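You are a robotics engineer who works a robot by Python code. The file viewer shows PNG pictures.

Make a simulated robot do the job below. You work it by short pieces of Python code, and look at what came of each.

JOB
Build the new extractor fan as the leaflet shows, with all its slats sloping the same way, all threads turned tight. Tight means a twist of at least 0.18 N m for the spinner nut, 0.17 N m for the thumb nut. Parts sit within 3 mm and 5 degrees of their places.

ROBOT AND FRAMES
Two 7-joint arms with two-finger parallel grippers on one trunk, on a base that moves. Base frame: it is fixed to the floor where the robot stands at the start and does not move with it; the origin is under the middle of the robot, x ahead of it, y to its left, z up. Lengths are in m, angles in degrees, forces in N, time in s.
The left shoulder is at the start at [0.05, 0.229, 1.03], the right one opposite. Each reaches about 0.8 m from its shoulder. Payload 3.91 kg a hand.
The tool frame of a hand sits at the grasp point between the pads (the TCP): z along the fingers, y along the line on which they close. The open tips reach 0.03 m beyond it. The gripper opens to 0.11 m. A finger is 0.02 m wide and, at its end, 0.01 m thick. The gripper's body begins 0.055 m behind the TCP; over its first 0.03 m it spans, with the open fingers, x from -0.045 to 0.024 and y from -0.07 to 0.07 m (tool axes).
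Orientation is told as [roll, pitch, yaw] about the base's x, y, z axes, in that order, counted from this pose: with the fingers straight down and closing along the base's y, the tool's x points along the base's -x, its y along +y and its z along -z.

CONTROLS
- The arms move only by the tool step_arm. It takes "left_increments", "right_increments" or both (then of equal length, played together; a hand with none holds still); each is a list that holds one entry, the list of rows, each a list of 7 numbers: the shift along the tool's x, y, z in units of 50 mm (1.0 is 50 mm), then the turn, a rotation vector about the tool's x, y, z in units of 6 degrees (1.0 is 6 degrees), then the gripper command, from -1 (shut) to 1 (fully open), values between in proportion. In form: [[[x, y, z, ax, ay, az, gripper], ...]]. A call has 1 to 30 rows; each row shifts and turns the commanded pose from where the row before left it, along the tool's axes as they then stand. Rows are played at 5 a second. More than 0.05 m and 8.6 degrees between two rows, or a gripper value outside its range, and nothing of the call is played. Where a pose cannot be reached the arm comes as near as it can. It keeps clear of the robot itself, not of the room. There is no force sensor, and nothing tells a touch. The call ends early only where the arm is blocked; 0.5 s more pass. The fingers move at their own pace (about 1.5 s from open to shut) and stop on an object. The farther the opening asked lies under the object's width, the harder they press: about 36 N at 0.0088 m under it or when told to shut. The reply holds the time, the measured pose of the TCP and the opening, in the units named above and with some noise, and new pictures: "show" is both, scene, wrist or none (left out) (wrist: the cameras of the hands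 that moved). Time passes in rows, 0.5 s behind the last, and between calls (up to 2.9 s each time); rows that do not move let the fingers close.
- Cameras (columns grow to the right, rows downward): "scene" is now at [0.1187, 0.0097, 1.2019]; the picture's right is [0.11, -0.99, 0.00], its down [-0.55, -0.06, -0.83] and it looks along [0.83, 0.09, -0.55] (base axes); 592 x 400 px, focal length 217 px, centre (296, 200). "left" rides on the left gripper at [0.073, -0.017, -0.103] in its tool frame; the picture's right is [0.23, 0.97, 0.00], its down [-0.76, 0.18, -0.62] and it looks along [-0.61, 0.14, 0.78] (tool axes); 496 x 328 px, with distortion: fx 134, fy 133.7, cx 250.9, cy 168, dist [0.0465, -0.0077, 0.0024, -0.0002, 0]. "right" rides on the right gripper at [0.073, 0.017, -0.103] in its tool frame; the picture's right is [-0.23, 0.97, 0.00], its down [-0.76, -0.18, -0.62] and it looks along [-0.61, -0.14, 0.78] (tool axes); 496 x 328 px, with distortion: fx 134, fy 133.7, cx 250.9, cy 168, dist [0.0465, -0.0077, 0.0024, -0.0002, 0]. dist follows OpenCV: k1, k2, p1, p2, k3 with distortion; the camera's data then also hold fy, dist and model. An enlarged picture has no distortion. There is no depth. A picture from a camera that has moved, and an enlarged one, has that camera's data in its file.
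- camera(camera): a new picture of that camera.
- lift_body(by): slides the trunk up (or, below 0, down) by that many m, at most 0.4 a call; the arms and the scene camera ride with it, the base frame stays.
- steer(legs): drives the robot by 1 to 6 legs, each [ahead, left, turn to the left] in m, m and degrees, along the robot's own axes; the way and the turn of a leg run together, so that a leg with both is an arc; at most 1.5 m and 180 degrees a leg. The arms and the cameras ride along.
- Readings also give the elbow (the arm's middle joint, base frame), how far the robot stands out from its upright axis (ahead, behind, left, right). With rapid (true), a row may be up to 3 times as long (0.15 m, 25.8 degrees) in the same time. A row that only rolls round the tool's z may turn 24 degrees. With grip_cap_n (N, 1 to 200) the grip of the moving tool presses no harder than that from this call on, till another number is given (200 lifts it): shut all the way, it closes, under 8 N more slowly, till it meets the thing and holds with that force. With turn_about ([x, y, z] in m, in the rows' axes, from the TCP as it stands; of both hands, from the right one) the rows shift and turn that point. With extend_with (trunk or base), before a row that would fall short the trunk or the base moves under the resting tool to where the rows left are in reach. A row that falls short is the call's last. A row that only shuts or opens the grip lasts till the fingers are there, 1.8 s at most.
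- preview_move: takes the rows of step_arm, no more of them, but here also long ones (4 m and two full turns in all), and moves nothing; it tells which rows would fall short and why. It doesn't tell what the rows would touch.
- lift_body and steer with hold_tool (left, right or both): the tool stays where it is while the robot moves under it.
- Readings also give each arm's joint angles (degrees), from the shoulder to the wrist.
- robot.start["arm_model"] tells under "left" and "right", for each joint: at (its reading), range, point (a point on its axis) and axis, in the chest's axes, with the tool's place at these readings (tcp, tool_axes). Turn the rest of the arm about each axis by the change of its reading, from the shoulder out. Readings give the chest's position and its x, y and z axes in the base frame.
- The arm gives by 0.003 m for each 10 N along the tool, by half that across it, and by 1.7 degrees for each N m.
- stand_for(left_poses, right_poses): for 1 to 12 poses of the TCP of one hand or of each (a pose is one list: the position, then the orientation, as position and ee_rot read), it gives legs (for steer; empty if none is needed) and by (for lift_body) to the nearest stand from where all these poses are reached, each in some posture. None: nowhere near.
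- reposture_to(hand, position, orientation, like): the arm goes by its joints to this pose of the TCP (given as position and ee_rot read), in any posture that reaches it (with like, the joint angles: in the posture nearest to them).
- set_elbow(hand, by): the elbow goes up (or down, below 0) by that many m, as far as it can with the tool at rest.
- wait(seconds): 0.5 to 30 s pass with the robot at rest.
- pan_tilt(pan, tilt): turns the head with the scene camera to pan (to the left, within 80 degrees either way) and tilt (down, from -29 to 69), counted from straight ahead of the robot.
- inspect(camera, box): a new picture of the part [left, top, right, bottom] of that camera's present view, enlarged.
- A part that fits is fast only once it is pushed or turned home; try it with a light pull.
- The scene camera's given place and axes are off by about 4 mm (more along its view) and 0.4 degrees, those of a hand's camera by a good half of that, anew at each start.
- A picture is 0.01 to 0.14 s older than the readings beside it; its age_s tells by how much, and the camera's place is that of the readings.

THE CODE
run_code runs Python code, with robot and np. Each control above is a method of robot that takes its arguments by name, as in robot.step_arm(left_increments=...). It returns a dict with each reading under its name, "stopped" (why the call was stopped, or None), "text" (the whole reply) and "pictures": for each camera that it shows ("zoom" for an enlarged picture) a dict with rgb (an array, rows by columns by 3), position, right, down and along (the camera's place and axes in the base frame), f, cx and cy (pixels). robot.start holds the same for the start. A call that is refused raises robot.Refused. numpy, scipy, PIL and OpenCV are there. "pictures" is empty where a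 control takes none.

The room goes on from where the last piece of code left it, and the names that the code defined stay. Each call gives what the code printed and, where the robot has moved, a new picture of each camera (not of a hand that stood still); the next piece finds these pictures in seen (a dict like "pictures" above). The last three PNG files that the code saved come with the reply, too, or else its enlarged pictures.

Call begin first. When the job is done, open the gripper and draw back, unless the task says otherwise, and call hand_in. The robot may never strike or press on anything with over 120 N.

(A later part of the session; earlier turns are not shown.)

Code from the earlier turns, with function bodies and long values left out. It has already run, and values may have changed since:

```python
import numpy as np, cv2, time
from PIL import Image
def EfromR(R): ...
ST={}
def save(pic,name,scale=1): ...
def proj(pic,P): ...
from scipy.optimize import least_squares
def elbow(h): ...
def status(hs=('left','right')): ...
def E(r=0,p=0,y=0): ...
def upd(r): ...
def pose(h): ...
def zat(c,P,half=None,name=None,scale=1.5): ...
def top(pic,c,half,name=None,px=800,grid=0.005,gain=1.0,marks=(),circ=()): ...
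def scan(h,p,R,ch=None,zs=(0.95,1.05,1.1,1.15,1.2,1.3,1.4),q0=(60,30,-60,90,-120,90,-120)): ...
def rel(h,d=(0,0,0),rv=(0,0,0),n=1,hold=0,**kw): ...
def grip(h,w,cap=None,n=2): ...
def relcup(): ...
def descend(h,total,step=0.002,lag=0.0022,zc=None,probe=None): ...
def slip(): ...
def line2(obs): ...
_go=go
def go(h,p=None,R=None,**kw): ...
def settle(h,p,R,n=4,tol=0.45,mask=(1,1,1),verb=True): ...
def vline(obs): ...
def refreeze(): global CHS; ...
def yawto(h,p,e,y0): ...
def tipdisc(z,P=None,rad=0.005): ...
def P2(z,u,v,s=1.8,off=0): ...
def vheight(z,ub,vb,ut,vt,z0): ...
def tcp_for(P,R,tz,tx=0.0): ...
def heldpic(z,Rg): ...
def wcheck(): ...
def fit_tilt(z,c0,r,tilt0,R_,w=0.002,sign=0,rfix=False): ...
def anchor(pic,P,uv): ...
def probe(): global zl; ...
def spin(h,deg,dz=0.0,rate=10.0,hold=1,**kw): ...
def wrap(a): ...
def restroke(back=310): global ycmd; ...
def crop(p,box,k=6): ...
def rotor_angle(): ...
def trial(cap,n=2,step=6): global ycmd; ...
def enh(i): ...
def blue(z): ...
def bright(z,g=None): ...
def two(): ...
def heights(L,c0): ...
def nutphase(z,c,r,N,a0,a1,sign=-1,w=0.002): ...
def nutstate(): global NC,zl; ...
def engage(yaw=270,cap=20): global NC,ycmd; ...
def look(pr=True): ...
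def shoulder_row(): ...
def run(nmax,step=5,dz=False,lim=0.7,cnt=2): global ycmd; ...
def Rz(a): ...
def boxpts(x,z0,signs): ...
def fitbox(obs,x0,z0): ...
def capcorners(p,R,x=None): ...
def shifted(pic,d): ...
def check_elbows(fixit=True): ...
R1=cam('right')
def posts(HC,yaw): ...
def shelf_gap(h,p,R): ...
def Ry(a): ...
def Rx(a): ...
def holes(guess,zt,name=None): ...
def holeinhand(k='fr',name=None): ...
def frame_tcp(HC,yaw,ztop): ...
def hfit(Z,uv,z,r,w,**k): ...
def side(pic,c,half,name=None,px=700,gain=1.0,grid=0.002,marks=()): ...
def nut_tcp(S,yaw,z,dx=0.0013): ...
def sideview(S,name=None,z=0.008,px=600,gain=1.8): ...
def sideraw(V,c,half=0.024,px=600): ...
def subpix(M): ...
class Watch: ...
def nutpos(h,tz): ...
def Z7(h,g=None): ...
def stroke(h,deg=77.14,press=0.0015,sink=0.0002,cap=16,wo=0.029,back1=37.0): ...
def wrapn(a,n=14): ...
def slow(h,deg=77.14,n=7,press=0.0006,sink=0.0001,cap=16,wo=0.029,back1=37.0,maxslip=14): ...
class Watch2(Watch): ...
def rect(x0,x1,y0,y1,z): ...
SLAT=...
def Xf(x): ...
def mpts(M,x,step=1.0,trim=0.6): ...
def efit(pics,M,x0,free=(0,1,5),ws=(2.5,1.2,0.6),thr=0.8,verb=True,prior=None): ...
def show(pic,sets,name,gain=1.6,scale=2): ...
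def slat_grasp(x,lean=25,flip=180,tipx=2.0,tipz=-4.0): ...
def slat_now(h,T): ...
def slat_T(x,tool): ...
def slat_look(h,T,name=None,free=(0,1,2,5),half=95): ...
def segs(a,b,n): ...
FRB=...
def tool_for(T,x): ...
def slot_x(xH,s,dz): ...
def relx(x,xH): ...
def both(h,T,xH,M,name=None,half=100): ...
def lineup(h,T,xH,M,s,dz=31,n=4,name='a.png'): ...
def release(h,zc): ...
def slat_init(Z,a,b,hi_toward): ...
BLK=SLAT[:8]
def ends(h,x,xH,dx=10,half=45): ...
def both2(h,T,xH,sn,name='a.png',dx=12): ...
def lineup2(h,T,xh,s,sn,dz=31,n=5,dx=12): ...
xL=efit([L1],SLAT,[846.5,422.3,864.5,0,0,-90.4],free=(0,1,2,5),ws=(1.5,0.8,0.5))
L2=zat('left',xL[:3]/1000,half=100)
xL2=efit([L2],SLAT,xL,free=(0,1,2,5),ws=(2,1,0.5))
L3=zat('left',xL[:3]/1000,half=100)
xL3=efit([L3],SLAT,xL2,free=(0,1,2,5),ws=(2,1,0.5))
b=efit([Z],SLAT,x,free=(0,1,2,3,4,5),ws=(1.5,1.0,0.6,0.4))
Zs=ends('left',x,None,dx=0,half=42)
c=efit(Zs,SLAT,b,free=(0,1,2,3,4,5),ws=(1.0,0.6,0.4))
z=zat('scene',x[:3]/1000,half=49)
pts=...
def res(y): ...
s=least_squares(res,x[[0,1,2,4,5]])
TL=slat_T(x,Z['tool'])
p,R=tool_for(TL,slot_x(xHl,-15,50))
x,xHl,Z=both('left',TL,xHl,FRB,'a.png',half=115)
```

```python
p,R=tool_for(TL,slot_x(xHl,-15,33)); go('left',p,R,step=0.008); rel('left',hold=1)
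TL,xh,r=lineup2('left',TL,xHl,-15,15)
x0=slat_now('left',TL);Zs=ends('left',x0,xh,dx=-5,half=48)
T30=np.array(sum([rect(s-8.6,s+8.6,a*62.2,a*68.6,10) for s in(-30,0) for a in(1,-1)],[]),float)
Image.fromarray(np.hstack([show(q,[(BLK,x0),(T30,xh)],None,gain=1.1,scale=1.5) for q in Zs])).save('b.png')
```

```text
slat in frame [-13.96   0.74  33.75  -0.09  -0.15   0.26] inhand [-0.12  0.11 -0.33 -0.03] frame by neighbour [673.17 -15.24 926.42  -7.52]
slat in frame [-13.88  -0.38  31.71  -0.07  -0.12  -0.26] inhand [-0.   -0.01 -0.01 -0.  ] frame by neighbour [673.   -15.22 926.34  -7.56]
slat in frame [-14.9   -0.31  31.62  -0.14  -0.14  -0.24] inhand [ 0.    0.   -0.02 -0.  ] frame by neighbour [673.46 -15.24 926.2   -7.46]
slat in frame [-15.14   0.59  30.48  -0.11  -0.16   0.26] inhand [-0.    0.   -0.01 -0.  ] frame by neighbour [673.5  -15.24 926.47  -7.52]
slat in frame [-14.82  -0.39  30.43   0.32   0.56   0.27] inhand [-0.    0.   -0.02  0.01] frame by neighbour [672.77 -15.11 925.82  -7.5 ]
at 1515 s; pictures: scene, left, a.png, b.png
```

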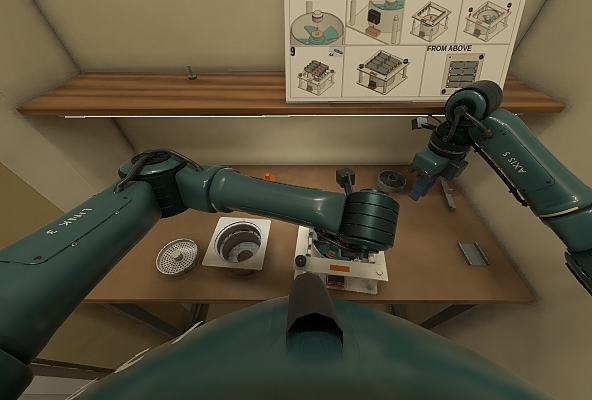

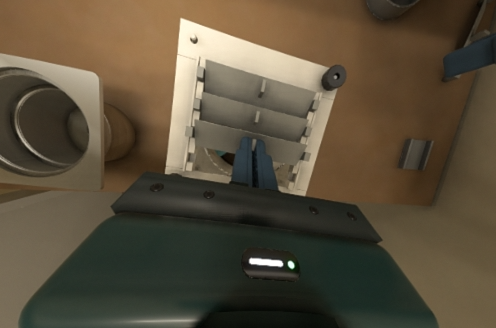

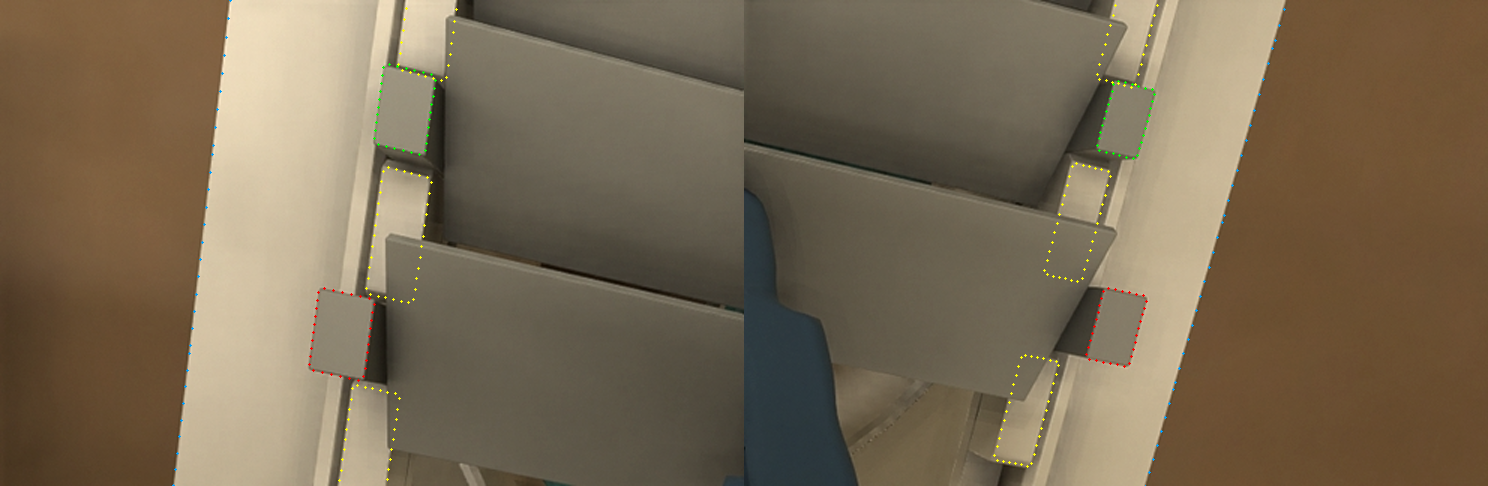

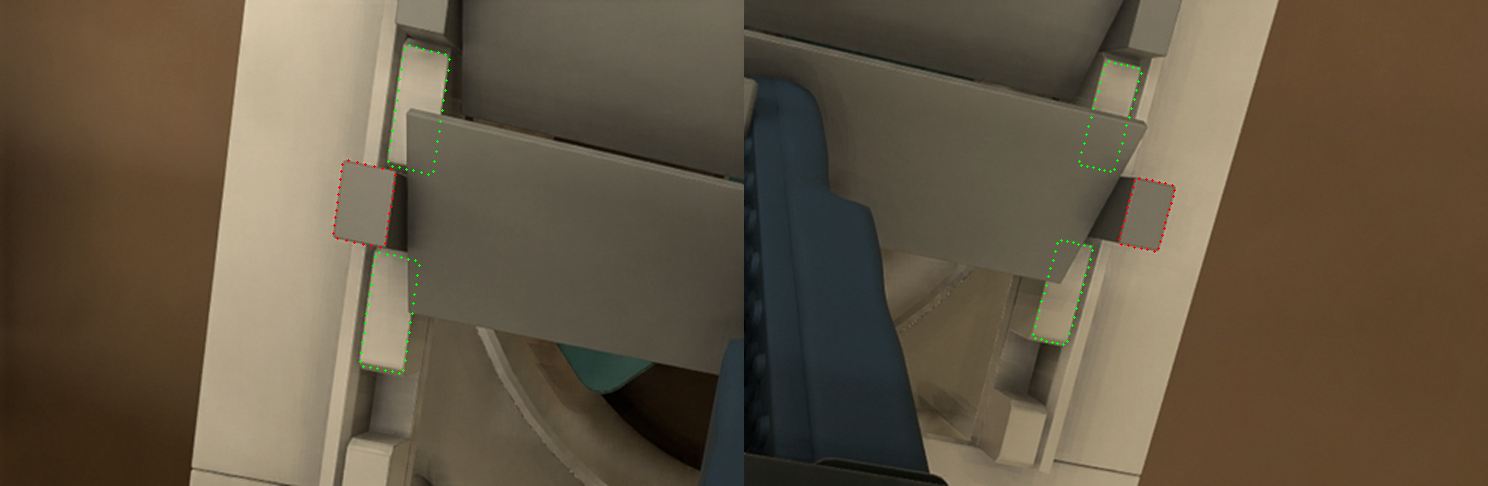

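```python
zc=descend('left',0.0195,step=0.0015,lag=0.0033)
x,xh,Z=both2('left',TL,xh,15,'b.png')
```

```text
cmd 976.0 [643.  -11.1 977.1] [ -0.4  28.7 172.9] lag 1.1 0.0032 
cmd 974.5 [642.5 -11.  975.6] [ -0.5  28.6 172.8] lag 1.1 0.0032 
cmd 973.0 [642.3 -11.3 973.6] [ -0.4  28.6 172.9] lag 0.6 0.0032 
cmd 971.5 [642.5 -11.2 972.1] [ -0.5  28.6 172.9] lag 0.6 0.0032 
cmd 970.0 [643.  -11.3 971.2] [ -0.5  28.7 172.9] lag 1.2 0.0032 
cmd 968.5 [643.5 -10.8 969.9] [ -0.3  28.6 172.9] lag 1.4 0.0032 
cmd 967.0 [643.3 -10.7 968.2] [ -0.3  28.5 172.7] lag 1.2 0.0032 
cmd 965.5 [644.  -10.3 966.2] [ -0.4  28.6 172.9] lag 0.7 0.0032 
cmd 964.0 [643.3 -11.3 964.7] [ -0.4  28.8 172.9] lag 0.7 0.0032 
cmd 962.5 [643.8 -11.2 964.3] [ -0.2  29.  173.1] lag 1.8 0.0032 
cmd 961.0 [643.2 -11.2 964.3] [ -0.2  29.  173. ] lag 3.3 0.0032 
slat in frame [-14.58   0.28  17.86   0.14   0.05   0.07] inhand [-0.03 -0.23  0.13 -0.14] frame by neighbour [673.7  -15.22 925.49  -7.4 ]
at 1520 s; pictures: scene, left, b.png
```

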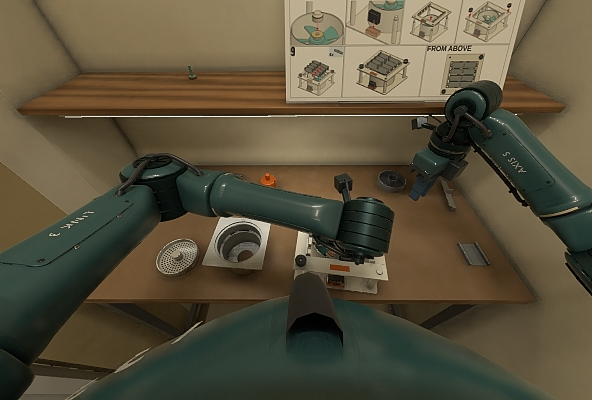

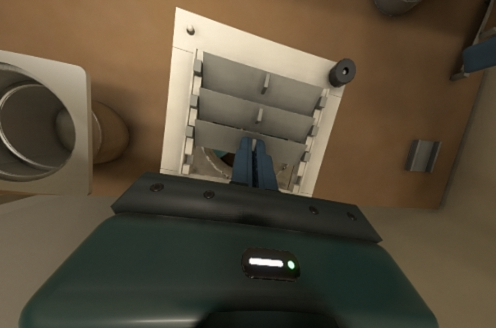

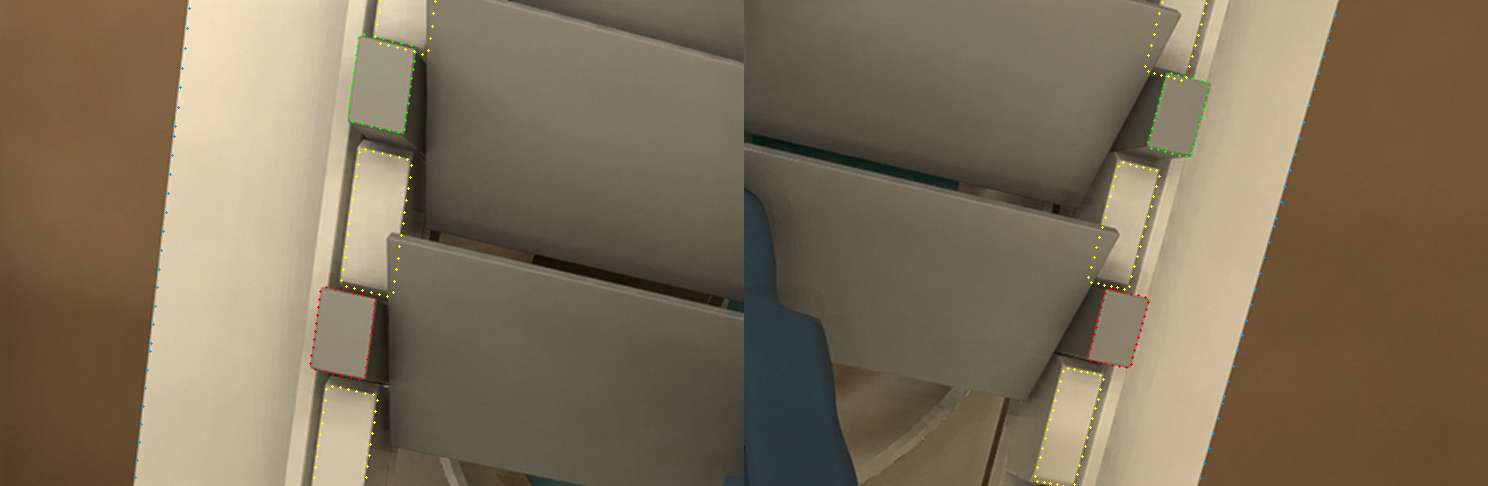

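```python
release('left',zc)
Z=zat('left',(0.69,-0.016,0.94),half=125); save(Z,'a.png',2)
for s in(45,15,-15): print(relx(efit([Z],BLK,slot_x(xh,s,17.7),free=(0,1,2,5),ws=(2,1,0.5),verb=False),xh).round(2))
p,R=pose('left'); go('left',p+[0,0,0.015],R)
go('left',(0.70,0.20,1.02),E(0,15,150),step=0.03)
for P,pt in(((0.76,-0.22,0.975),-5),((0.77,-0.26,0.94),-15),((0.79,-0.31,0.915),-25),((0.81,-0.355,0.902),-35),((0.868,-0.355,0.902),-35),((0.80,-0.30,0.95),-35),((0.76,-0.22,1.0),-30),((0.70,-0.12,1.01),-30)):
    scan('right',P,E(0,pt,-90),zs=(0.9,),q0=(50,30,-20,60,-150,95,-90));print('   gap',shelf_gap('right',P,E(0,pt,-90)).round(3))
QR=zat('right',(0.868,-0.394,0.865),half=70); top(QR,(0.868,-0.394,0.869),0.09,'b.png',px=900,grid=0.01,gain=1.6);
```

```text
opening 0.016
[45.57  0.14 18.27  0.    0.    0.29]
[15.27 -0.24 18.05  0.    0.    0.14]
[-14.29  -0.04  18.11   0.     0.     0.18]
right (0.76, -0.22, 0.975) [  0.  -5. -90.]
    [  47.   42.  -37.   98. -124.  115.  -57.] err 0.0 0.0 el [ 0.52  -0.351  1.06 ] wr [ 0.76  -0.203  1.164]
   gap 0.006
right (0.77, -0.26, 0.94) [  0. -15. -90.]
    [  43.   40.  -36.   94. -139.  115.  -65.] err 0.0 0.0 el [ 0.513 -0.343  1.042] wr [ 0.77  -0.211  1.124]
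   gap -0.002
right (0.79, -0.31, 0.915) [  0. -25. -90.]
    [  37.   32.  -25.   85. -164.  114.  -81.] err 0.0 0.0 el [ 0.511 -0.309  1.009] wr [ 0.79  -0.23   1.087]
   gap 0.005
right (0.81, -0.355, 0.902) [ -0. -35. -90.]
    [  43.   37.  -38.   75. -164.  106.  -78.] err 0.0 0.0 el [ 0.522 -0.328  1.035] wr [ 0.81  -0.246  1.058]
   gap 0.019
right (0.868, -0.355, 0.902) [ -0. -35. -90.]
    [  55.   29.  -44.   54. -164.   98.  -81.] err 0.0 0.0 el [ 0.571 -0.291  1.064] wr [ 0.868 -0.246  1.058]
   gap 0.015
right (0.8, -0.3, 0.95) [ -0. -35. -90.]
    [  54.   40.  -53.   85. -150.  115.  -66.] err 0.0 0.0 el [ 0.541 -0.341  1.075] wr [ 0.8   -0.191  1.106]
   gap -0.015
right (0.76, -0.22, 1.0) [  0. -30. -90.]
    [  77.   44.  -81.   99. -118.  115.  -41.] err 0.0 0.0 el [ 0.566 -0.354  1.16 ] wr [ 0.76  -0.125  1.165]
   gap 0.006
right (0.7, -0.12, 1.01) [  0. -30. -90.]
    [  87.   34.  -93.  109. -102.  115.  -17.] err 0.0 0.0 el [ 0.603 -0.309  1.196] wr [ 0.7   -0.025  1.175]
   gap 0.042
at 1529 s; pictures: scene, left, a.png, b.png
```

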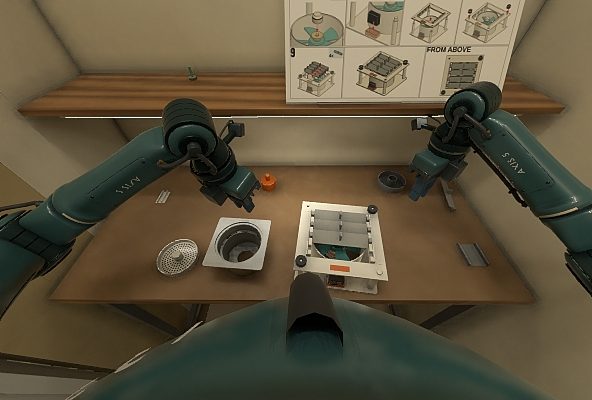

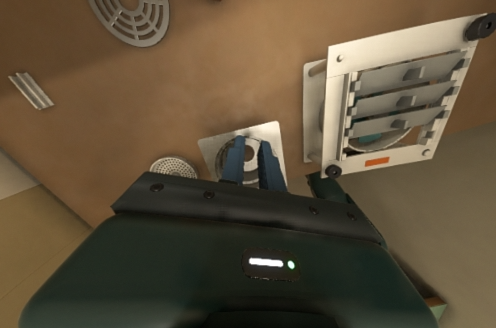

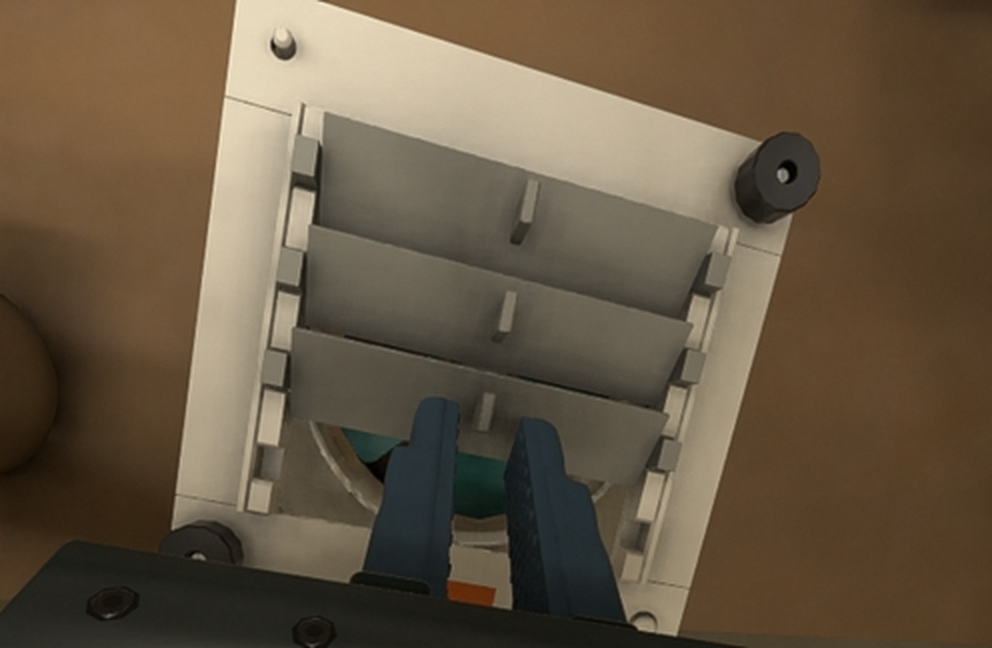

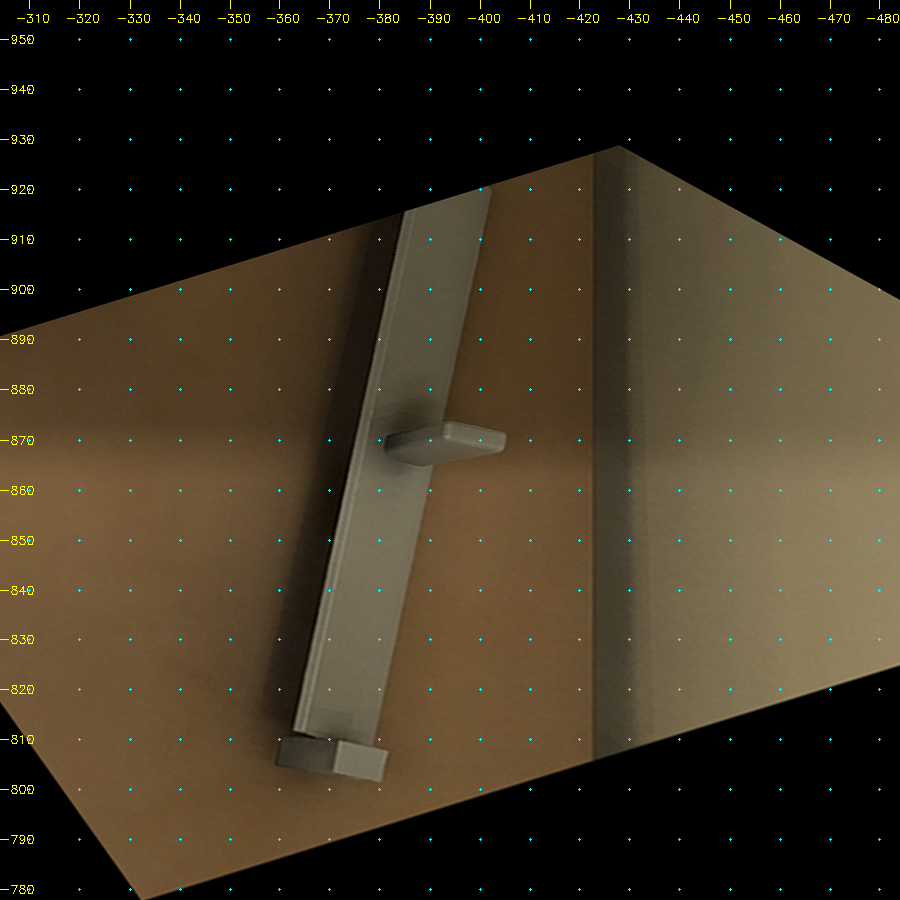

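```python
status()
r=upd(robot.steer(legs=[[0.0,0.02,0]])); print(r['stopped'])
upd(robot.wait(seconds=1)); refreeze(); status()
go('right',(0.752,-0.21,0.975),E(0,-5,-101),step=0.02,ang=7,chunk=2,w=0.02)
go('right',(0.758,-0.26,0.935),E(0,-15,-101.5),step=0.02,chunk=2)
go('right',(0.78,-0.30,0.912),E(0,-26,-101.5),step=0.02,chunk=2); status(('right',))
go('right',(0.81,-0.32,0.903),E(0,-35,-101.5),step=0.02,chunk=2); status(('right',))
R1=zat('right',(0.869,-0.389,0.865),half=100); save(R1,'a.png',2)
top(R1,(0.869,-0.389,0.869),0.09,'b.png',px=900,grid=0.01,gain=1.6);
```

```text
left [0.7018 0.1981 1.0212] [  0.2  14.9 149.7] open 0.0161 J [57.2, 36.5, -53.5, 121.1, -116.1, 104.1, 38.8] el [0.56  0.479 1.08 ]
right [ 0.7527 -0.205   1.002 ] [  -0.3    0.2 -150. ] open 0.0158 J [49.4, 43.7, -36.1, 100.4, -115.9, 115.1, 7.1] el [ 0.52  -0.356  1.069]
chest [0.2856 0.0774 1.2105] hd 8.5 out [0.564, 0.295, 0.471, 0.509] t 1529.3
None
left [0.7024 0.2166 1.0214] [  0.1  14.9 149.8] open 0.0161 J [57.3, 36.5, -53.6, 121.1, -116.1, 104.1, 38.9] el [0.561 0.495 1.081]
right [ 0.7533 -0.1864  1.0021] [  -0.3    0.2 -150. ] open 0.0158 J [49.4, 43.7, -36.1, 100.4, -115.9, 115.1, 7.1] el [ 0.521 -0.338  1.07 ]
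chest [0.2862 0.096  1.2106] hd 8.7 out [0.564, 0.295, 0.471, 0.51] t 1531.5
Traceback (most recent call last):
  File "code211", line 4, in <module>
    go('right',(0.752,-0.21,0.975),E(0,-5,-101),step=0.02,ang=7,chunk=2,w=0.02)
    ~~^^^^^^^^^^^^^^^^^^^^^^^^^^^^^^^^^^^^^^^^^^^^^^^^^^^^^^^^^^^^^^^^^^^^^^^^^
Halt: shelf gap -0.008
at 1531 s; pictures: scene, right, left
```

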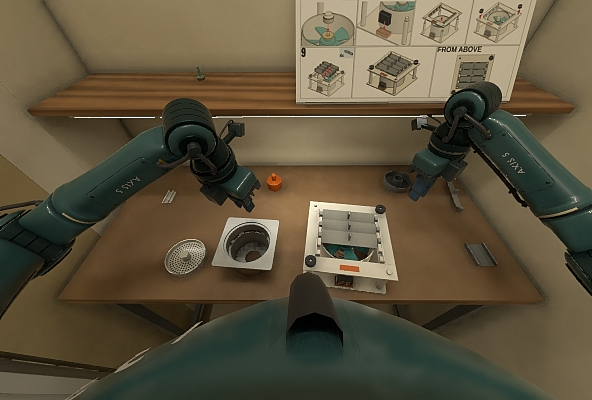

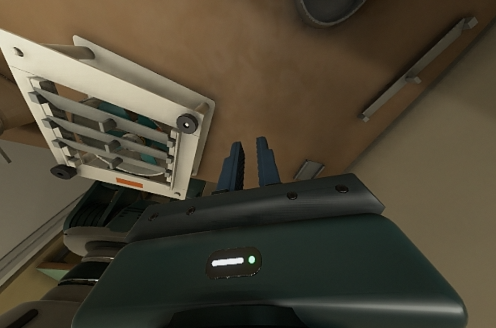

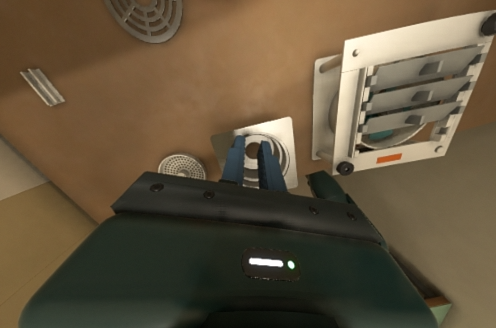

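```python
z=zat('scene',(0.83,-0.165,1.12),half=49); save(z,'a.png',2)
z=zat('left',(0.83,-0.165,1.12),half=42); save(z,'b.png',1.5)
p,R=pose('right'); _go('right',p+[-0.012,-0.01,-0.018],R,step=0.01,fix=0); print(shelf_gap('right',*pose('right'))); status(('right',))
```

```text
0.012613259604776612
right [ 0.7415 -0.197   0.9827] [  -0.3    0.3 -150. ] open 0.0158 J [43.4, 44.6, -31.9, 102.8, -118.3, 114.5, 5.3] el [ 0.506 -0.341  1.057]
chest [0.2862 0.096  1.2093] hd 8.7 out [0.552, 0.295, 0.471, 0.514] t 1533.0
at 1533 s; pictures: scene, right, a.png, b.png
```

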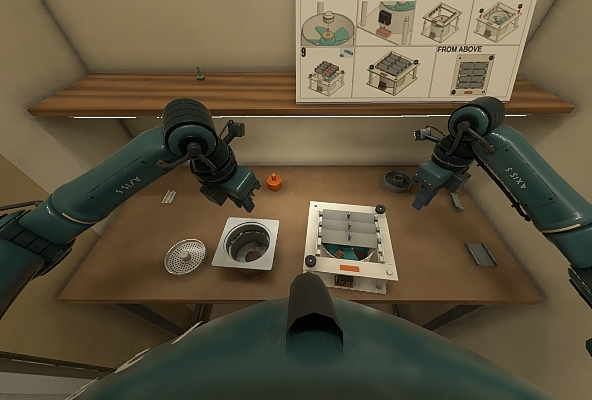

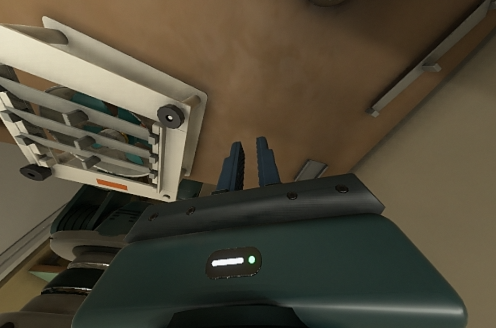

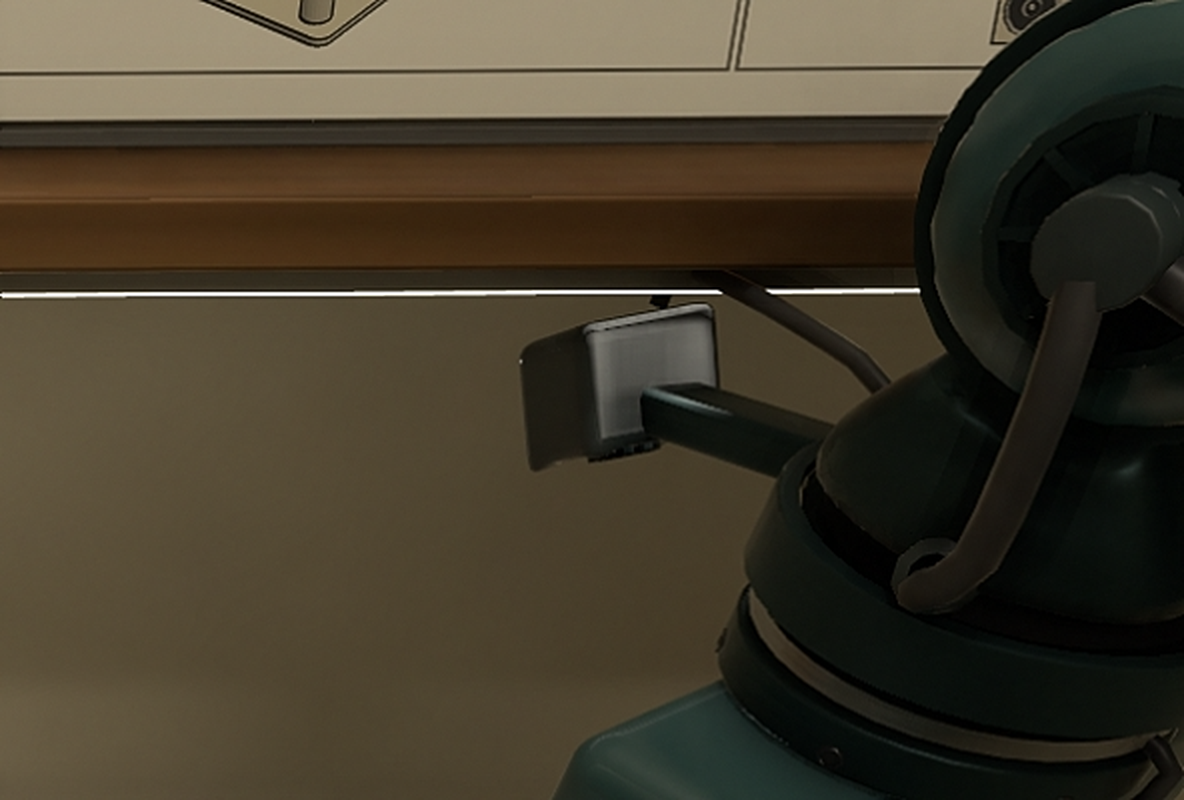

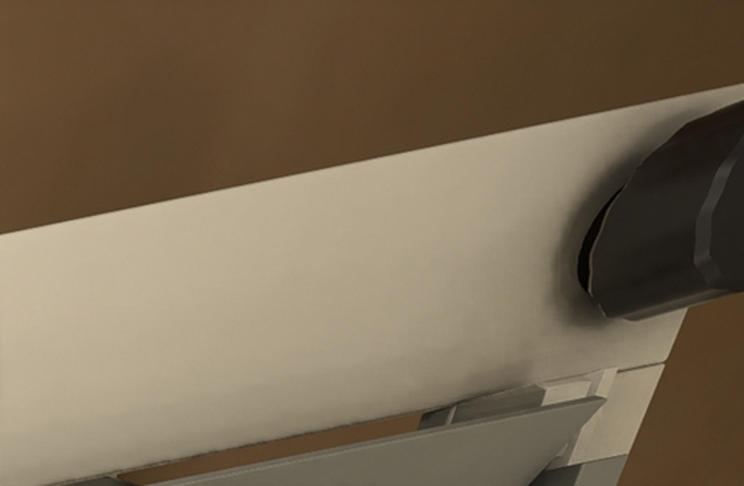

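```python
go('right',(0.745,-0.21,0.97),E(0,-5,-101),step=0.02,ang=7,chunk=2,w=0.02)
go('right',(0.758,-0.26,0.935),E(0,-15,-101.5),step=0.02,chunk=2)
go('right',(0.775,-0.30,0.908),E(0,-26,-101.5),step=0.02,chunk=2); status(('right',))
go('right',(0.81,-0.32,0.903),E(0,-35,-101.5),step=0.02,chunk=2); status(('right',))
R1=zat('right',(0.869,-0.389,0.865),half=100); save(R1,'a.png',2)
top(R1,(0.869,-0.389,0.869),0.09,'b.png',px=900,grid=0.01,gain=1.6);
```

```text
Traceback (most recent call last):
  File "code213", line 2, in <module>
    go('right',(0.758,-0.26,0.935),E(0,-15,-101.5),step=0.02,chunk=2)
    ~~^^^^^^^^^^^^^^^^^^^^^^^^^^^^^^^^^^^^^^^^^^^^^^^^^^^^^^^^^^^^^^^
Halt: shelf gap 0.002
at 1539 s; pictures: scene, right
```

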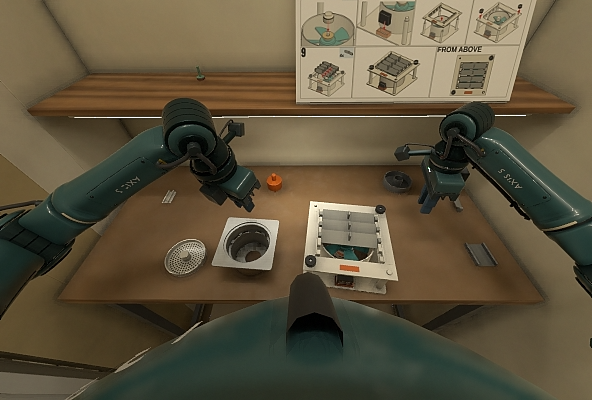

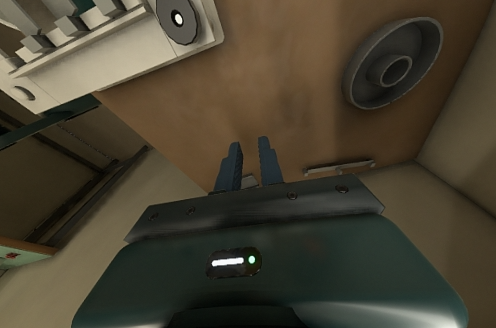

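```python
WP=[((0.745,-0.26,0.93),-15),((0.748,-0.30,0.905),-26),((0.77,-0.315,0.903),-35),((0.81,-0.325,0.903),-35)]
print([shelf_gap('right',P,E(0,pt,-101.5)).round(3) for P,pt in WP])
for P,pt in WP: scan('right',P,E(0,pt,-101.5),zs=(0.9,),q0=(50,30,-20,60,-150,95,-90))
for P,pt in WP:
    go('right',P,E(0,pt,-101.5),step=0.02,chunk=2); print(pose('right')[0],elbow('right'),ST['stands out'])
R1=zat('right',(0.869,-0.389,0.865),half=100); save(R1,'a.png',2)
top(R1,(0.869,-0.389,0.869),0.09,'b.png',px=900,grid=0.01,gain=1.6);
```

```text
[np.float64(0.016), np.float64(0.03), np.float64(0.026), np.float64(0.014)]
right (0.745, -0.26, 0.93) [   0.  -15. -102.]
    [  39.   45.  -35.   96. -136.  115.  -53.] err 0.0 0.0 el [ 0.493 -0.342  1.044] wr [ 0.755 -0.212  1.114]
right (0.748, -0.3, 0.905) [   0.  -26. -102.]
    [  37.   43.  -36.   91. -148.  115.  -59.] err 0.0 0.0 el [ 0.491 -0.336  1.035] wr [ 0.765 -0.218  1.076]
right (0.77, -0.315, 0.903) [   0.  -35. -102.]
    [  43.   40.  -43.   82. -156.  115.  -61.] err 0.0 0.0 el [ 0.514 -0.322  1.041] wr [ 0.792 -0.208  1.059]
right (0.81, -0.325, 0.903) [   0.  -35. -102.]
    [  47.   33.  -39.   69. -164.  111.  -69.] err 0.0 0.0 el [ 0.541 -0.292  1.04 ] wr [ 0.832 -0.218  1.059]
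[ 0.7471 -0.2573  0.9293] [ 0.4936 -0.3439  1.0525] [0.526, 0.295, 0.471, 0.517]
[ 0.7445 -0.3019  0.9046] [ 0.4919 -0.3457  1.0438] [0.527, 0.295, 0.471, 0.514]
[ 0.7703 -0.315   0.9032] [ 0.5153 -0.3274  1.0485] [0.555, 0.295, 0.472, 0.497]
[ 0.81   -0.3253  0.9034] [ 0.5402 -0.3019  1.0553] [0.594, 0.295, 0.471, 0.469]
at 1549 s; pictures: scene, right, a.png, b.png
```

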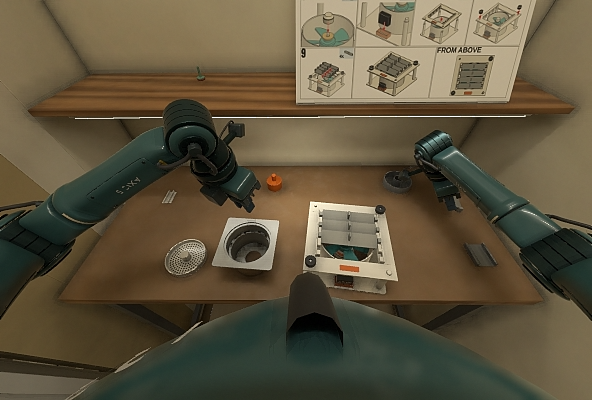

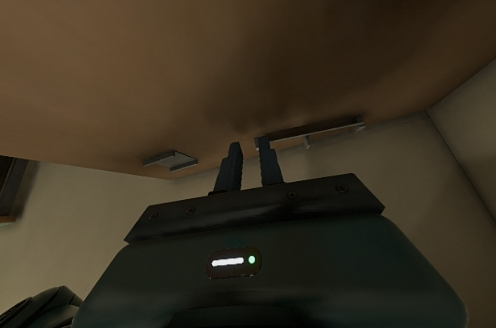

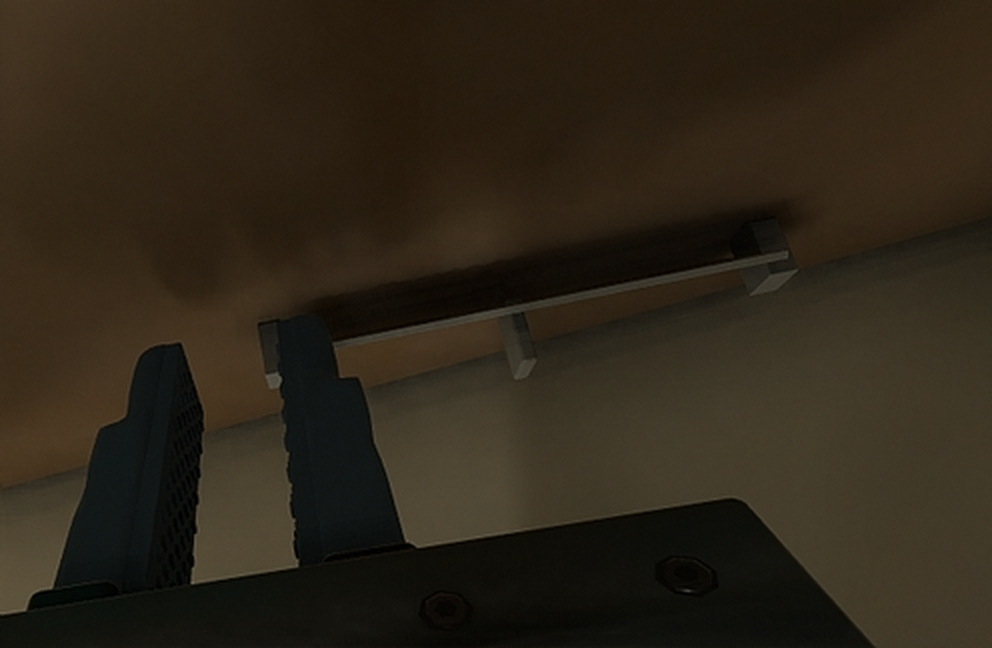

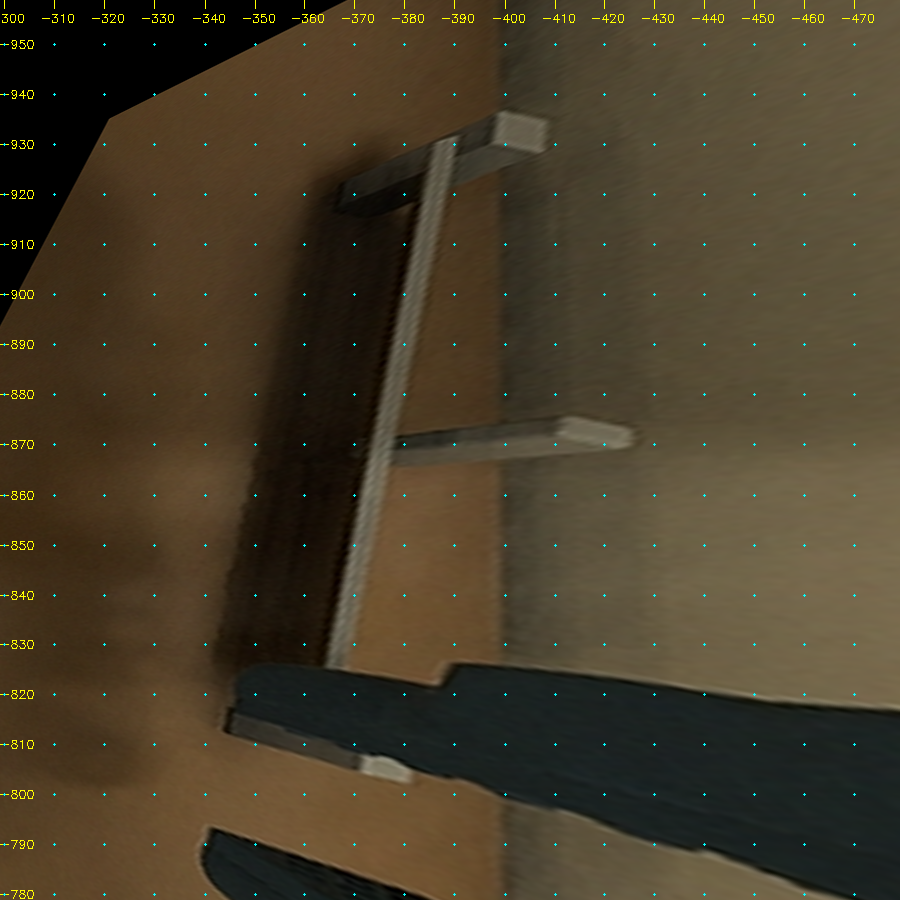

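```python
xR=np.array([868.5,-389.4,869.4,0,0,78.15])
pg_,R=slat_grasp(xR,lean=-35,tipx=-3,tipz=2.9); print(pg_,EfromR(R))
ex=Xf(xR)[0][:,0]
ps=pg_+ex*0.028; ps[2]=0.902; print(ps,shelf_gap('right',ps,R))
go('right',ps,R,step=0.015,chunk=2); settle('right',ps,R,n=2); status(('right',))
SLV=np.array(list(BLK)+rect(-5.7,5.7,-1.7,1.7,11.5)+[((5,s*y,0),(5,s*y,-8)) for s in(1,-1) for y in(67.9,)]+[((5,s*67.9,-10),(5,s*67.9,-17)) for s in(1,-1)]+[((5,s*67.9,-17.7),(5,s*61.4,-17.7)) for s in(1,-1)],float)
Zs=ends('right',xR,None,dx=0,half=42); R2=zat('right',xR[:3]/1000,half=42)
xR2=efit(Zs,SLV,xR,free=(0,1,2,5),ws=(1.5,0.8,0.4),thr=0.5)
Image.fromarray(np.hstack([show(q,[(SLV,xR2)],None,gain=2.5,scale=1.5) for q in Zs])).save('a.png'); show(R2,[(SLV,xR2)],'b.png',gain=2.5,scale=1.5);
```

```text
[ 0.8713 -0.3761  0.8961] [   0.    -35.   -101.85]
[ 0.877  -0.3487  0.902 ] 0.015361111585091396
settle 1 [-1.2  -0.32 -0.44] [-0.06 -0.1  -0.11]
right [ 0.8782 -0.3483  0.9024] [  -0.1  -35.  -101.7] open 0.02 J [68.3, 26.1, -67.1, 34.1, -144.6, 92.5, -70.6] el [ 0.604 -0.25   1.112]
chest [0.2862 0.096  1.2109] hd 8.7 out [0.663, 0.295, 0.472, 0.473] t 1552.2
fit [ 869.04 -389.01  870.21    0.      0.     78.01] n [53, 53] of 136 mad 0.106
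at 1552 s; pictures: scene, right, a.png, b.png
```

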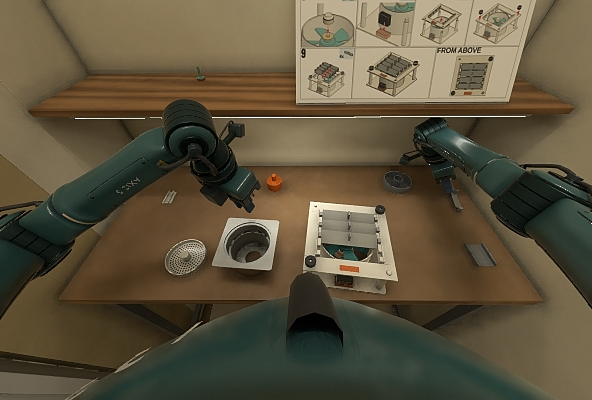

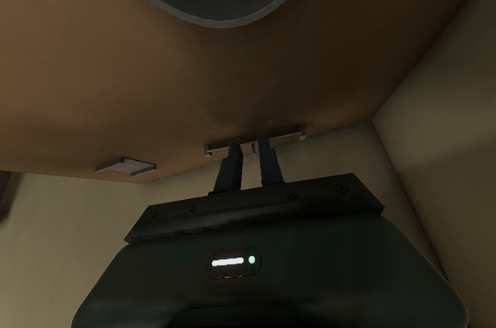

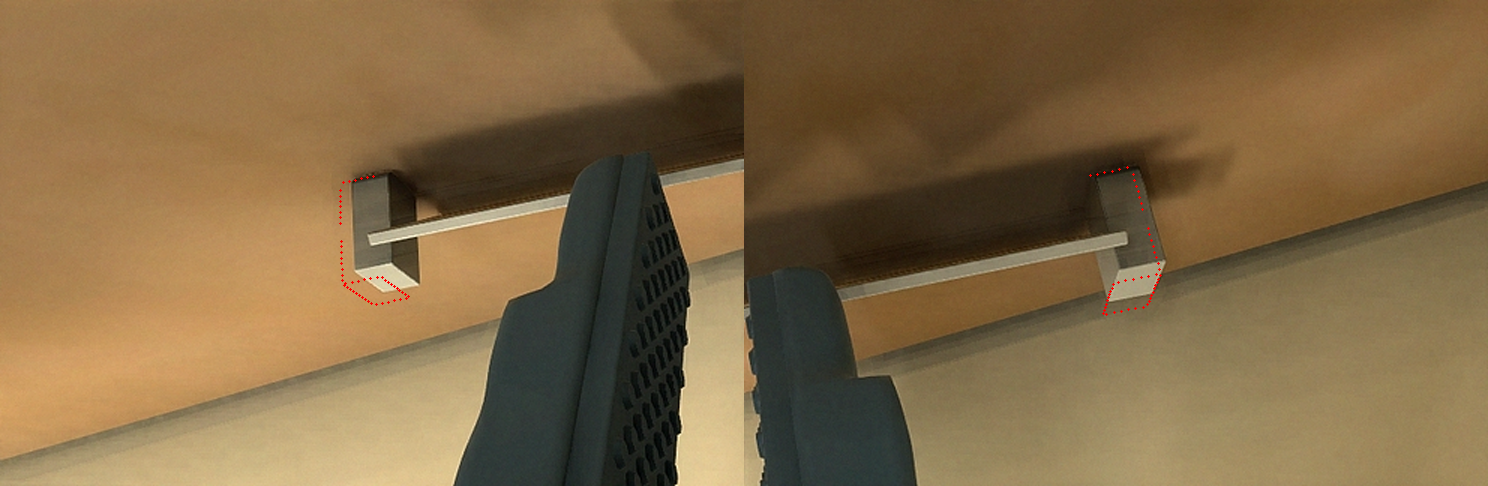

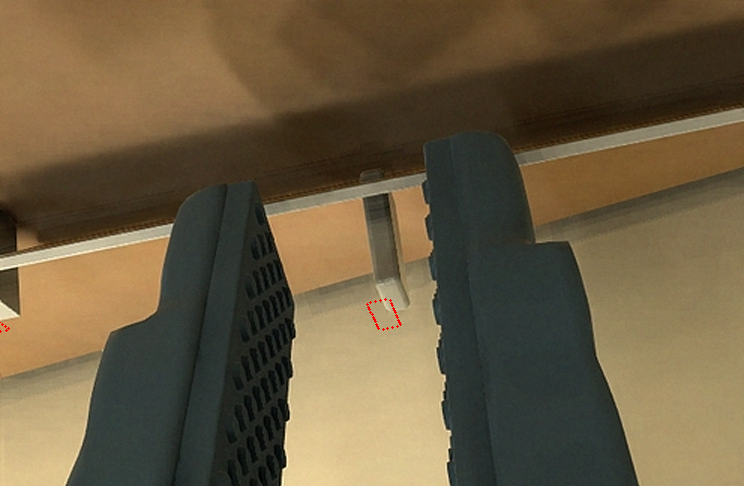

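```python
obs=[(0,(5,67.9,0),(355,270)),(0,(5,61.4,0),(390,263)),(0,(-5,61.4,0),(419,284)),(0,(-5,67.9,0),(383,292)),(0,(5,67.9,-1),(353,181)),(0,(5,61.4,-1),(388,173)),
(1,(5,-61.4,0),(374,269)),(1,(5,-67.9,0),(421,261)),(1,(-5,-67.9,0),(409,293)),(1,(-5,-61.4,0),(365,302)),(1,(5,-61.4,-1),(353,176)),(1,(5,-67.9,-1),(396,168))]
def res(y):
    R_,t=Xf([*y[:3],0,0,y[3]]);return np.concatenate([proj(Zs[i],(R_@(np.array(P)*[1,1,y[4]])+t)/1000)[0]-np.array(uv)/1.5 for i,P,uv in obs])
s=least_squares(res,[*xR[:3],78,17]);print(s.x.round(2),s.fun.round(1))
xR2=np.r_[s.x[:3],0,0,s.x[3]]
Hb=s.x[4]
SLV=np.array(list(BLK)+[((5,sg*67.9,0),(5,sg*67.9,-Hb)) for sg in(1,-1)]+[((5,sg*67.9,-Hb),(5,sg*61.4,-Hb)) for sg in(1,-1)],float)
xR2=efit(Zs,SLV,xR2,free=(0,1,2,5),ws=(0.6,0.4),thr=0.5)
Image.fromarray(np.hstack([show(q,[(SLV,xR2)],None,gain=2.5,scale=1.5) for q in Zs])).save('a.png'); show(R2,[(np.array(rect(-5.7,5.7,-1.7,1.7,11.5),float),xR2)],'b.png',gain=2.5,scale=1.5);
```

```text
[ 870.36 -390.25  867.78   77.84   15.66] [-1.  -0.1  1.2 -0.5  0.7  0.2  0.4 -0.4 -1.3  0.3  0.2  0.5  1.2  0.4  0.9 -0.4 -0.6  0.3 -0.6  0.  -1.4  0.3  0.1 -0.6]
fit [ 870.29 -390.29  867.85    0.      0.     78.04] n [50, 50] of 100 mad 0.063
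at 1552 s; pictures: a.png, b.png
```

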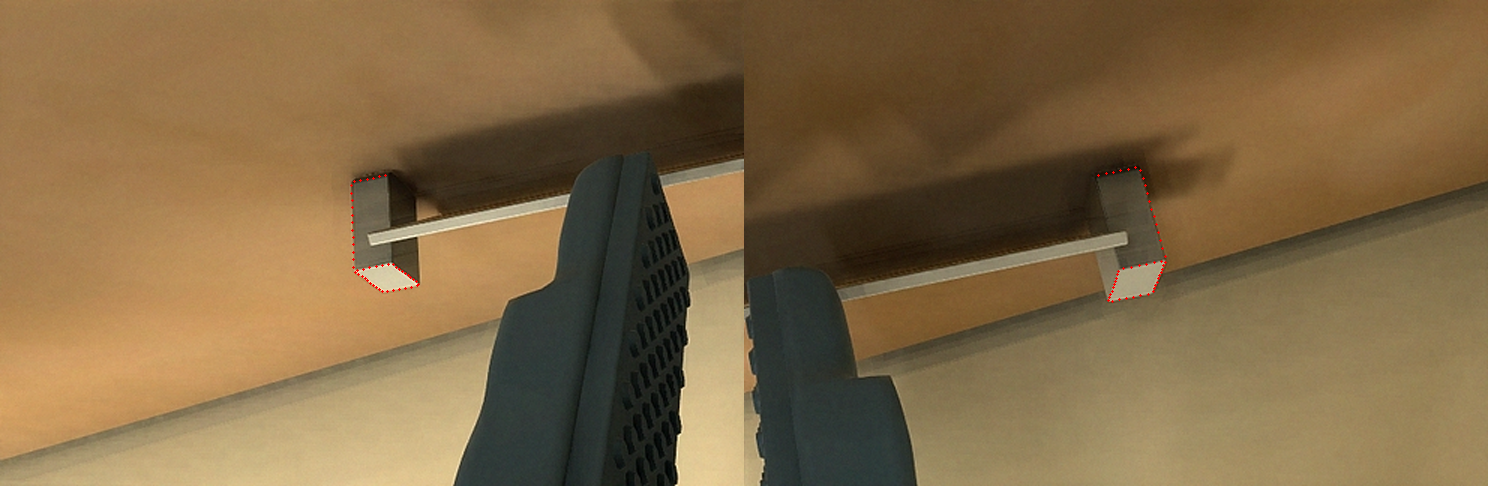

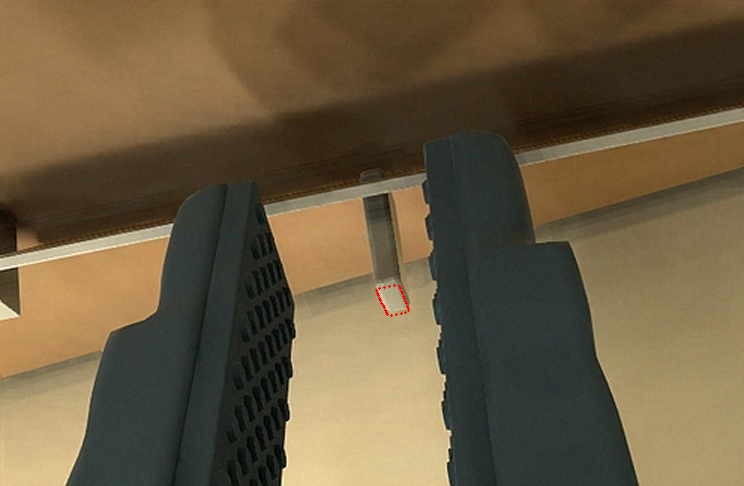

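```python
pg_,R=slat_grasp(xR2,lean=-35,tipx=-3,tipz=2.9); print(pg_,EfromR(R))
ex=Xf(xR2)[0][:,0]
p1=pg_+ex*0.025; p1[2]=0.9005; go('right',p1,R,step=0.005); settle('right',p1,R,n=2)
p1=pg_.copy(); p1[2]=0.8995; go('right',p1,R,step=0.007,chunk=2); go('right',pg_,R,step=0.003); settle('right',pg_,R); status(('right',))
Zs=ends('right',xR2,None,dx=0,half=42); xR3=efit(Zs,SLV,xR2,free=(0,1,2,5),ws=(1.2,0.6,0.4),thr=0.5)
print((slat_grasp(xR3,lean=-35,tipx=-3,tipz=2.9)[0]-pose('right')[0])*1000)
Image.fromarray(np.hstack([show(q,[(SLV,xR3)],None,gain=2.5,scale=1.5) for q in Zs])).save('a.png')
R2=zat('right',xR[:3]/1000,half=42);show(R2,[(np.array(rect(-5.7,5.7,-1.7,1.7,11.5),float),xR3)],'b.png',gain=2.5,scale=1.5);
```

```text
[ 0.8731 -0.377   0.8945] [   0.     -35.    -101.964]
settle 1 [0.34 0.26 0.32] [-0.    0.32  0.24]
settle 0 [-0.09  0.09  0.54] [ 0.01 -0.2  -0.21]
right [ 0.8732 -0.377   0.894 ] [  -0.2  -35.  -101.6] open 0.02 J [68.0, 27.4, -67.5, 30.9, -144.1, 88.9, -73.2] el [ 0.604 -0.259  1.113]
chest [0.2862 0.096  1.2109] hd 8.7 out [0.658, 0.295, 0.471, 0.501] t 1555.7
fit [ 869.88 -390.85  868.06    0.      0.     78.16] n [50, 50] of 100 mad 0.063
[-0.5314 -0.4675  0.7511]
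at 1556 s; pictures: scene, right, a.png, b.png
```

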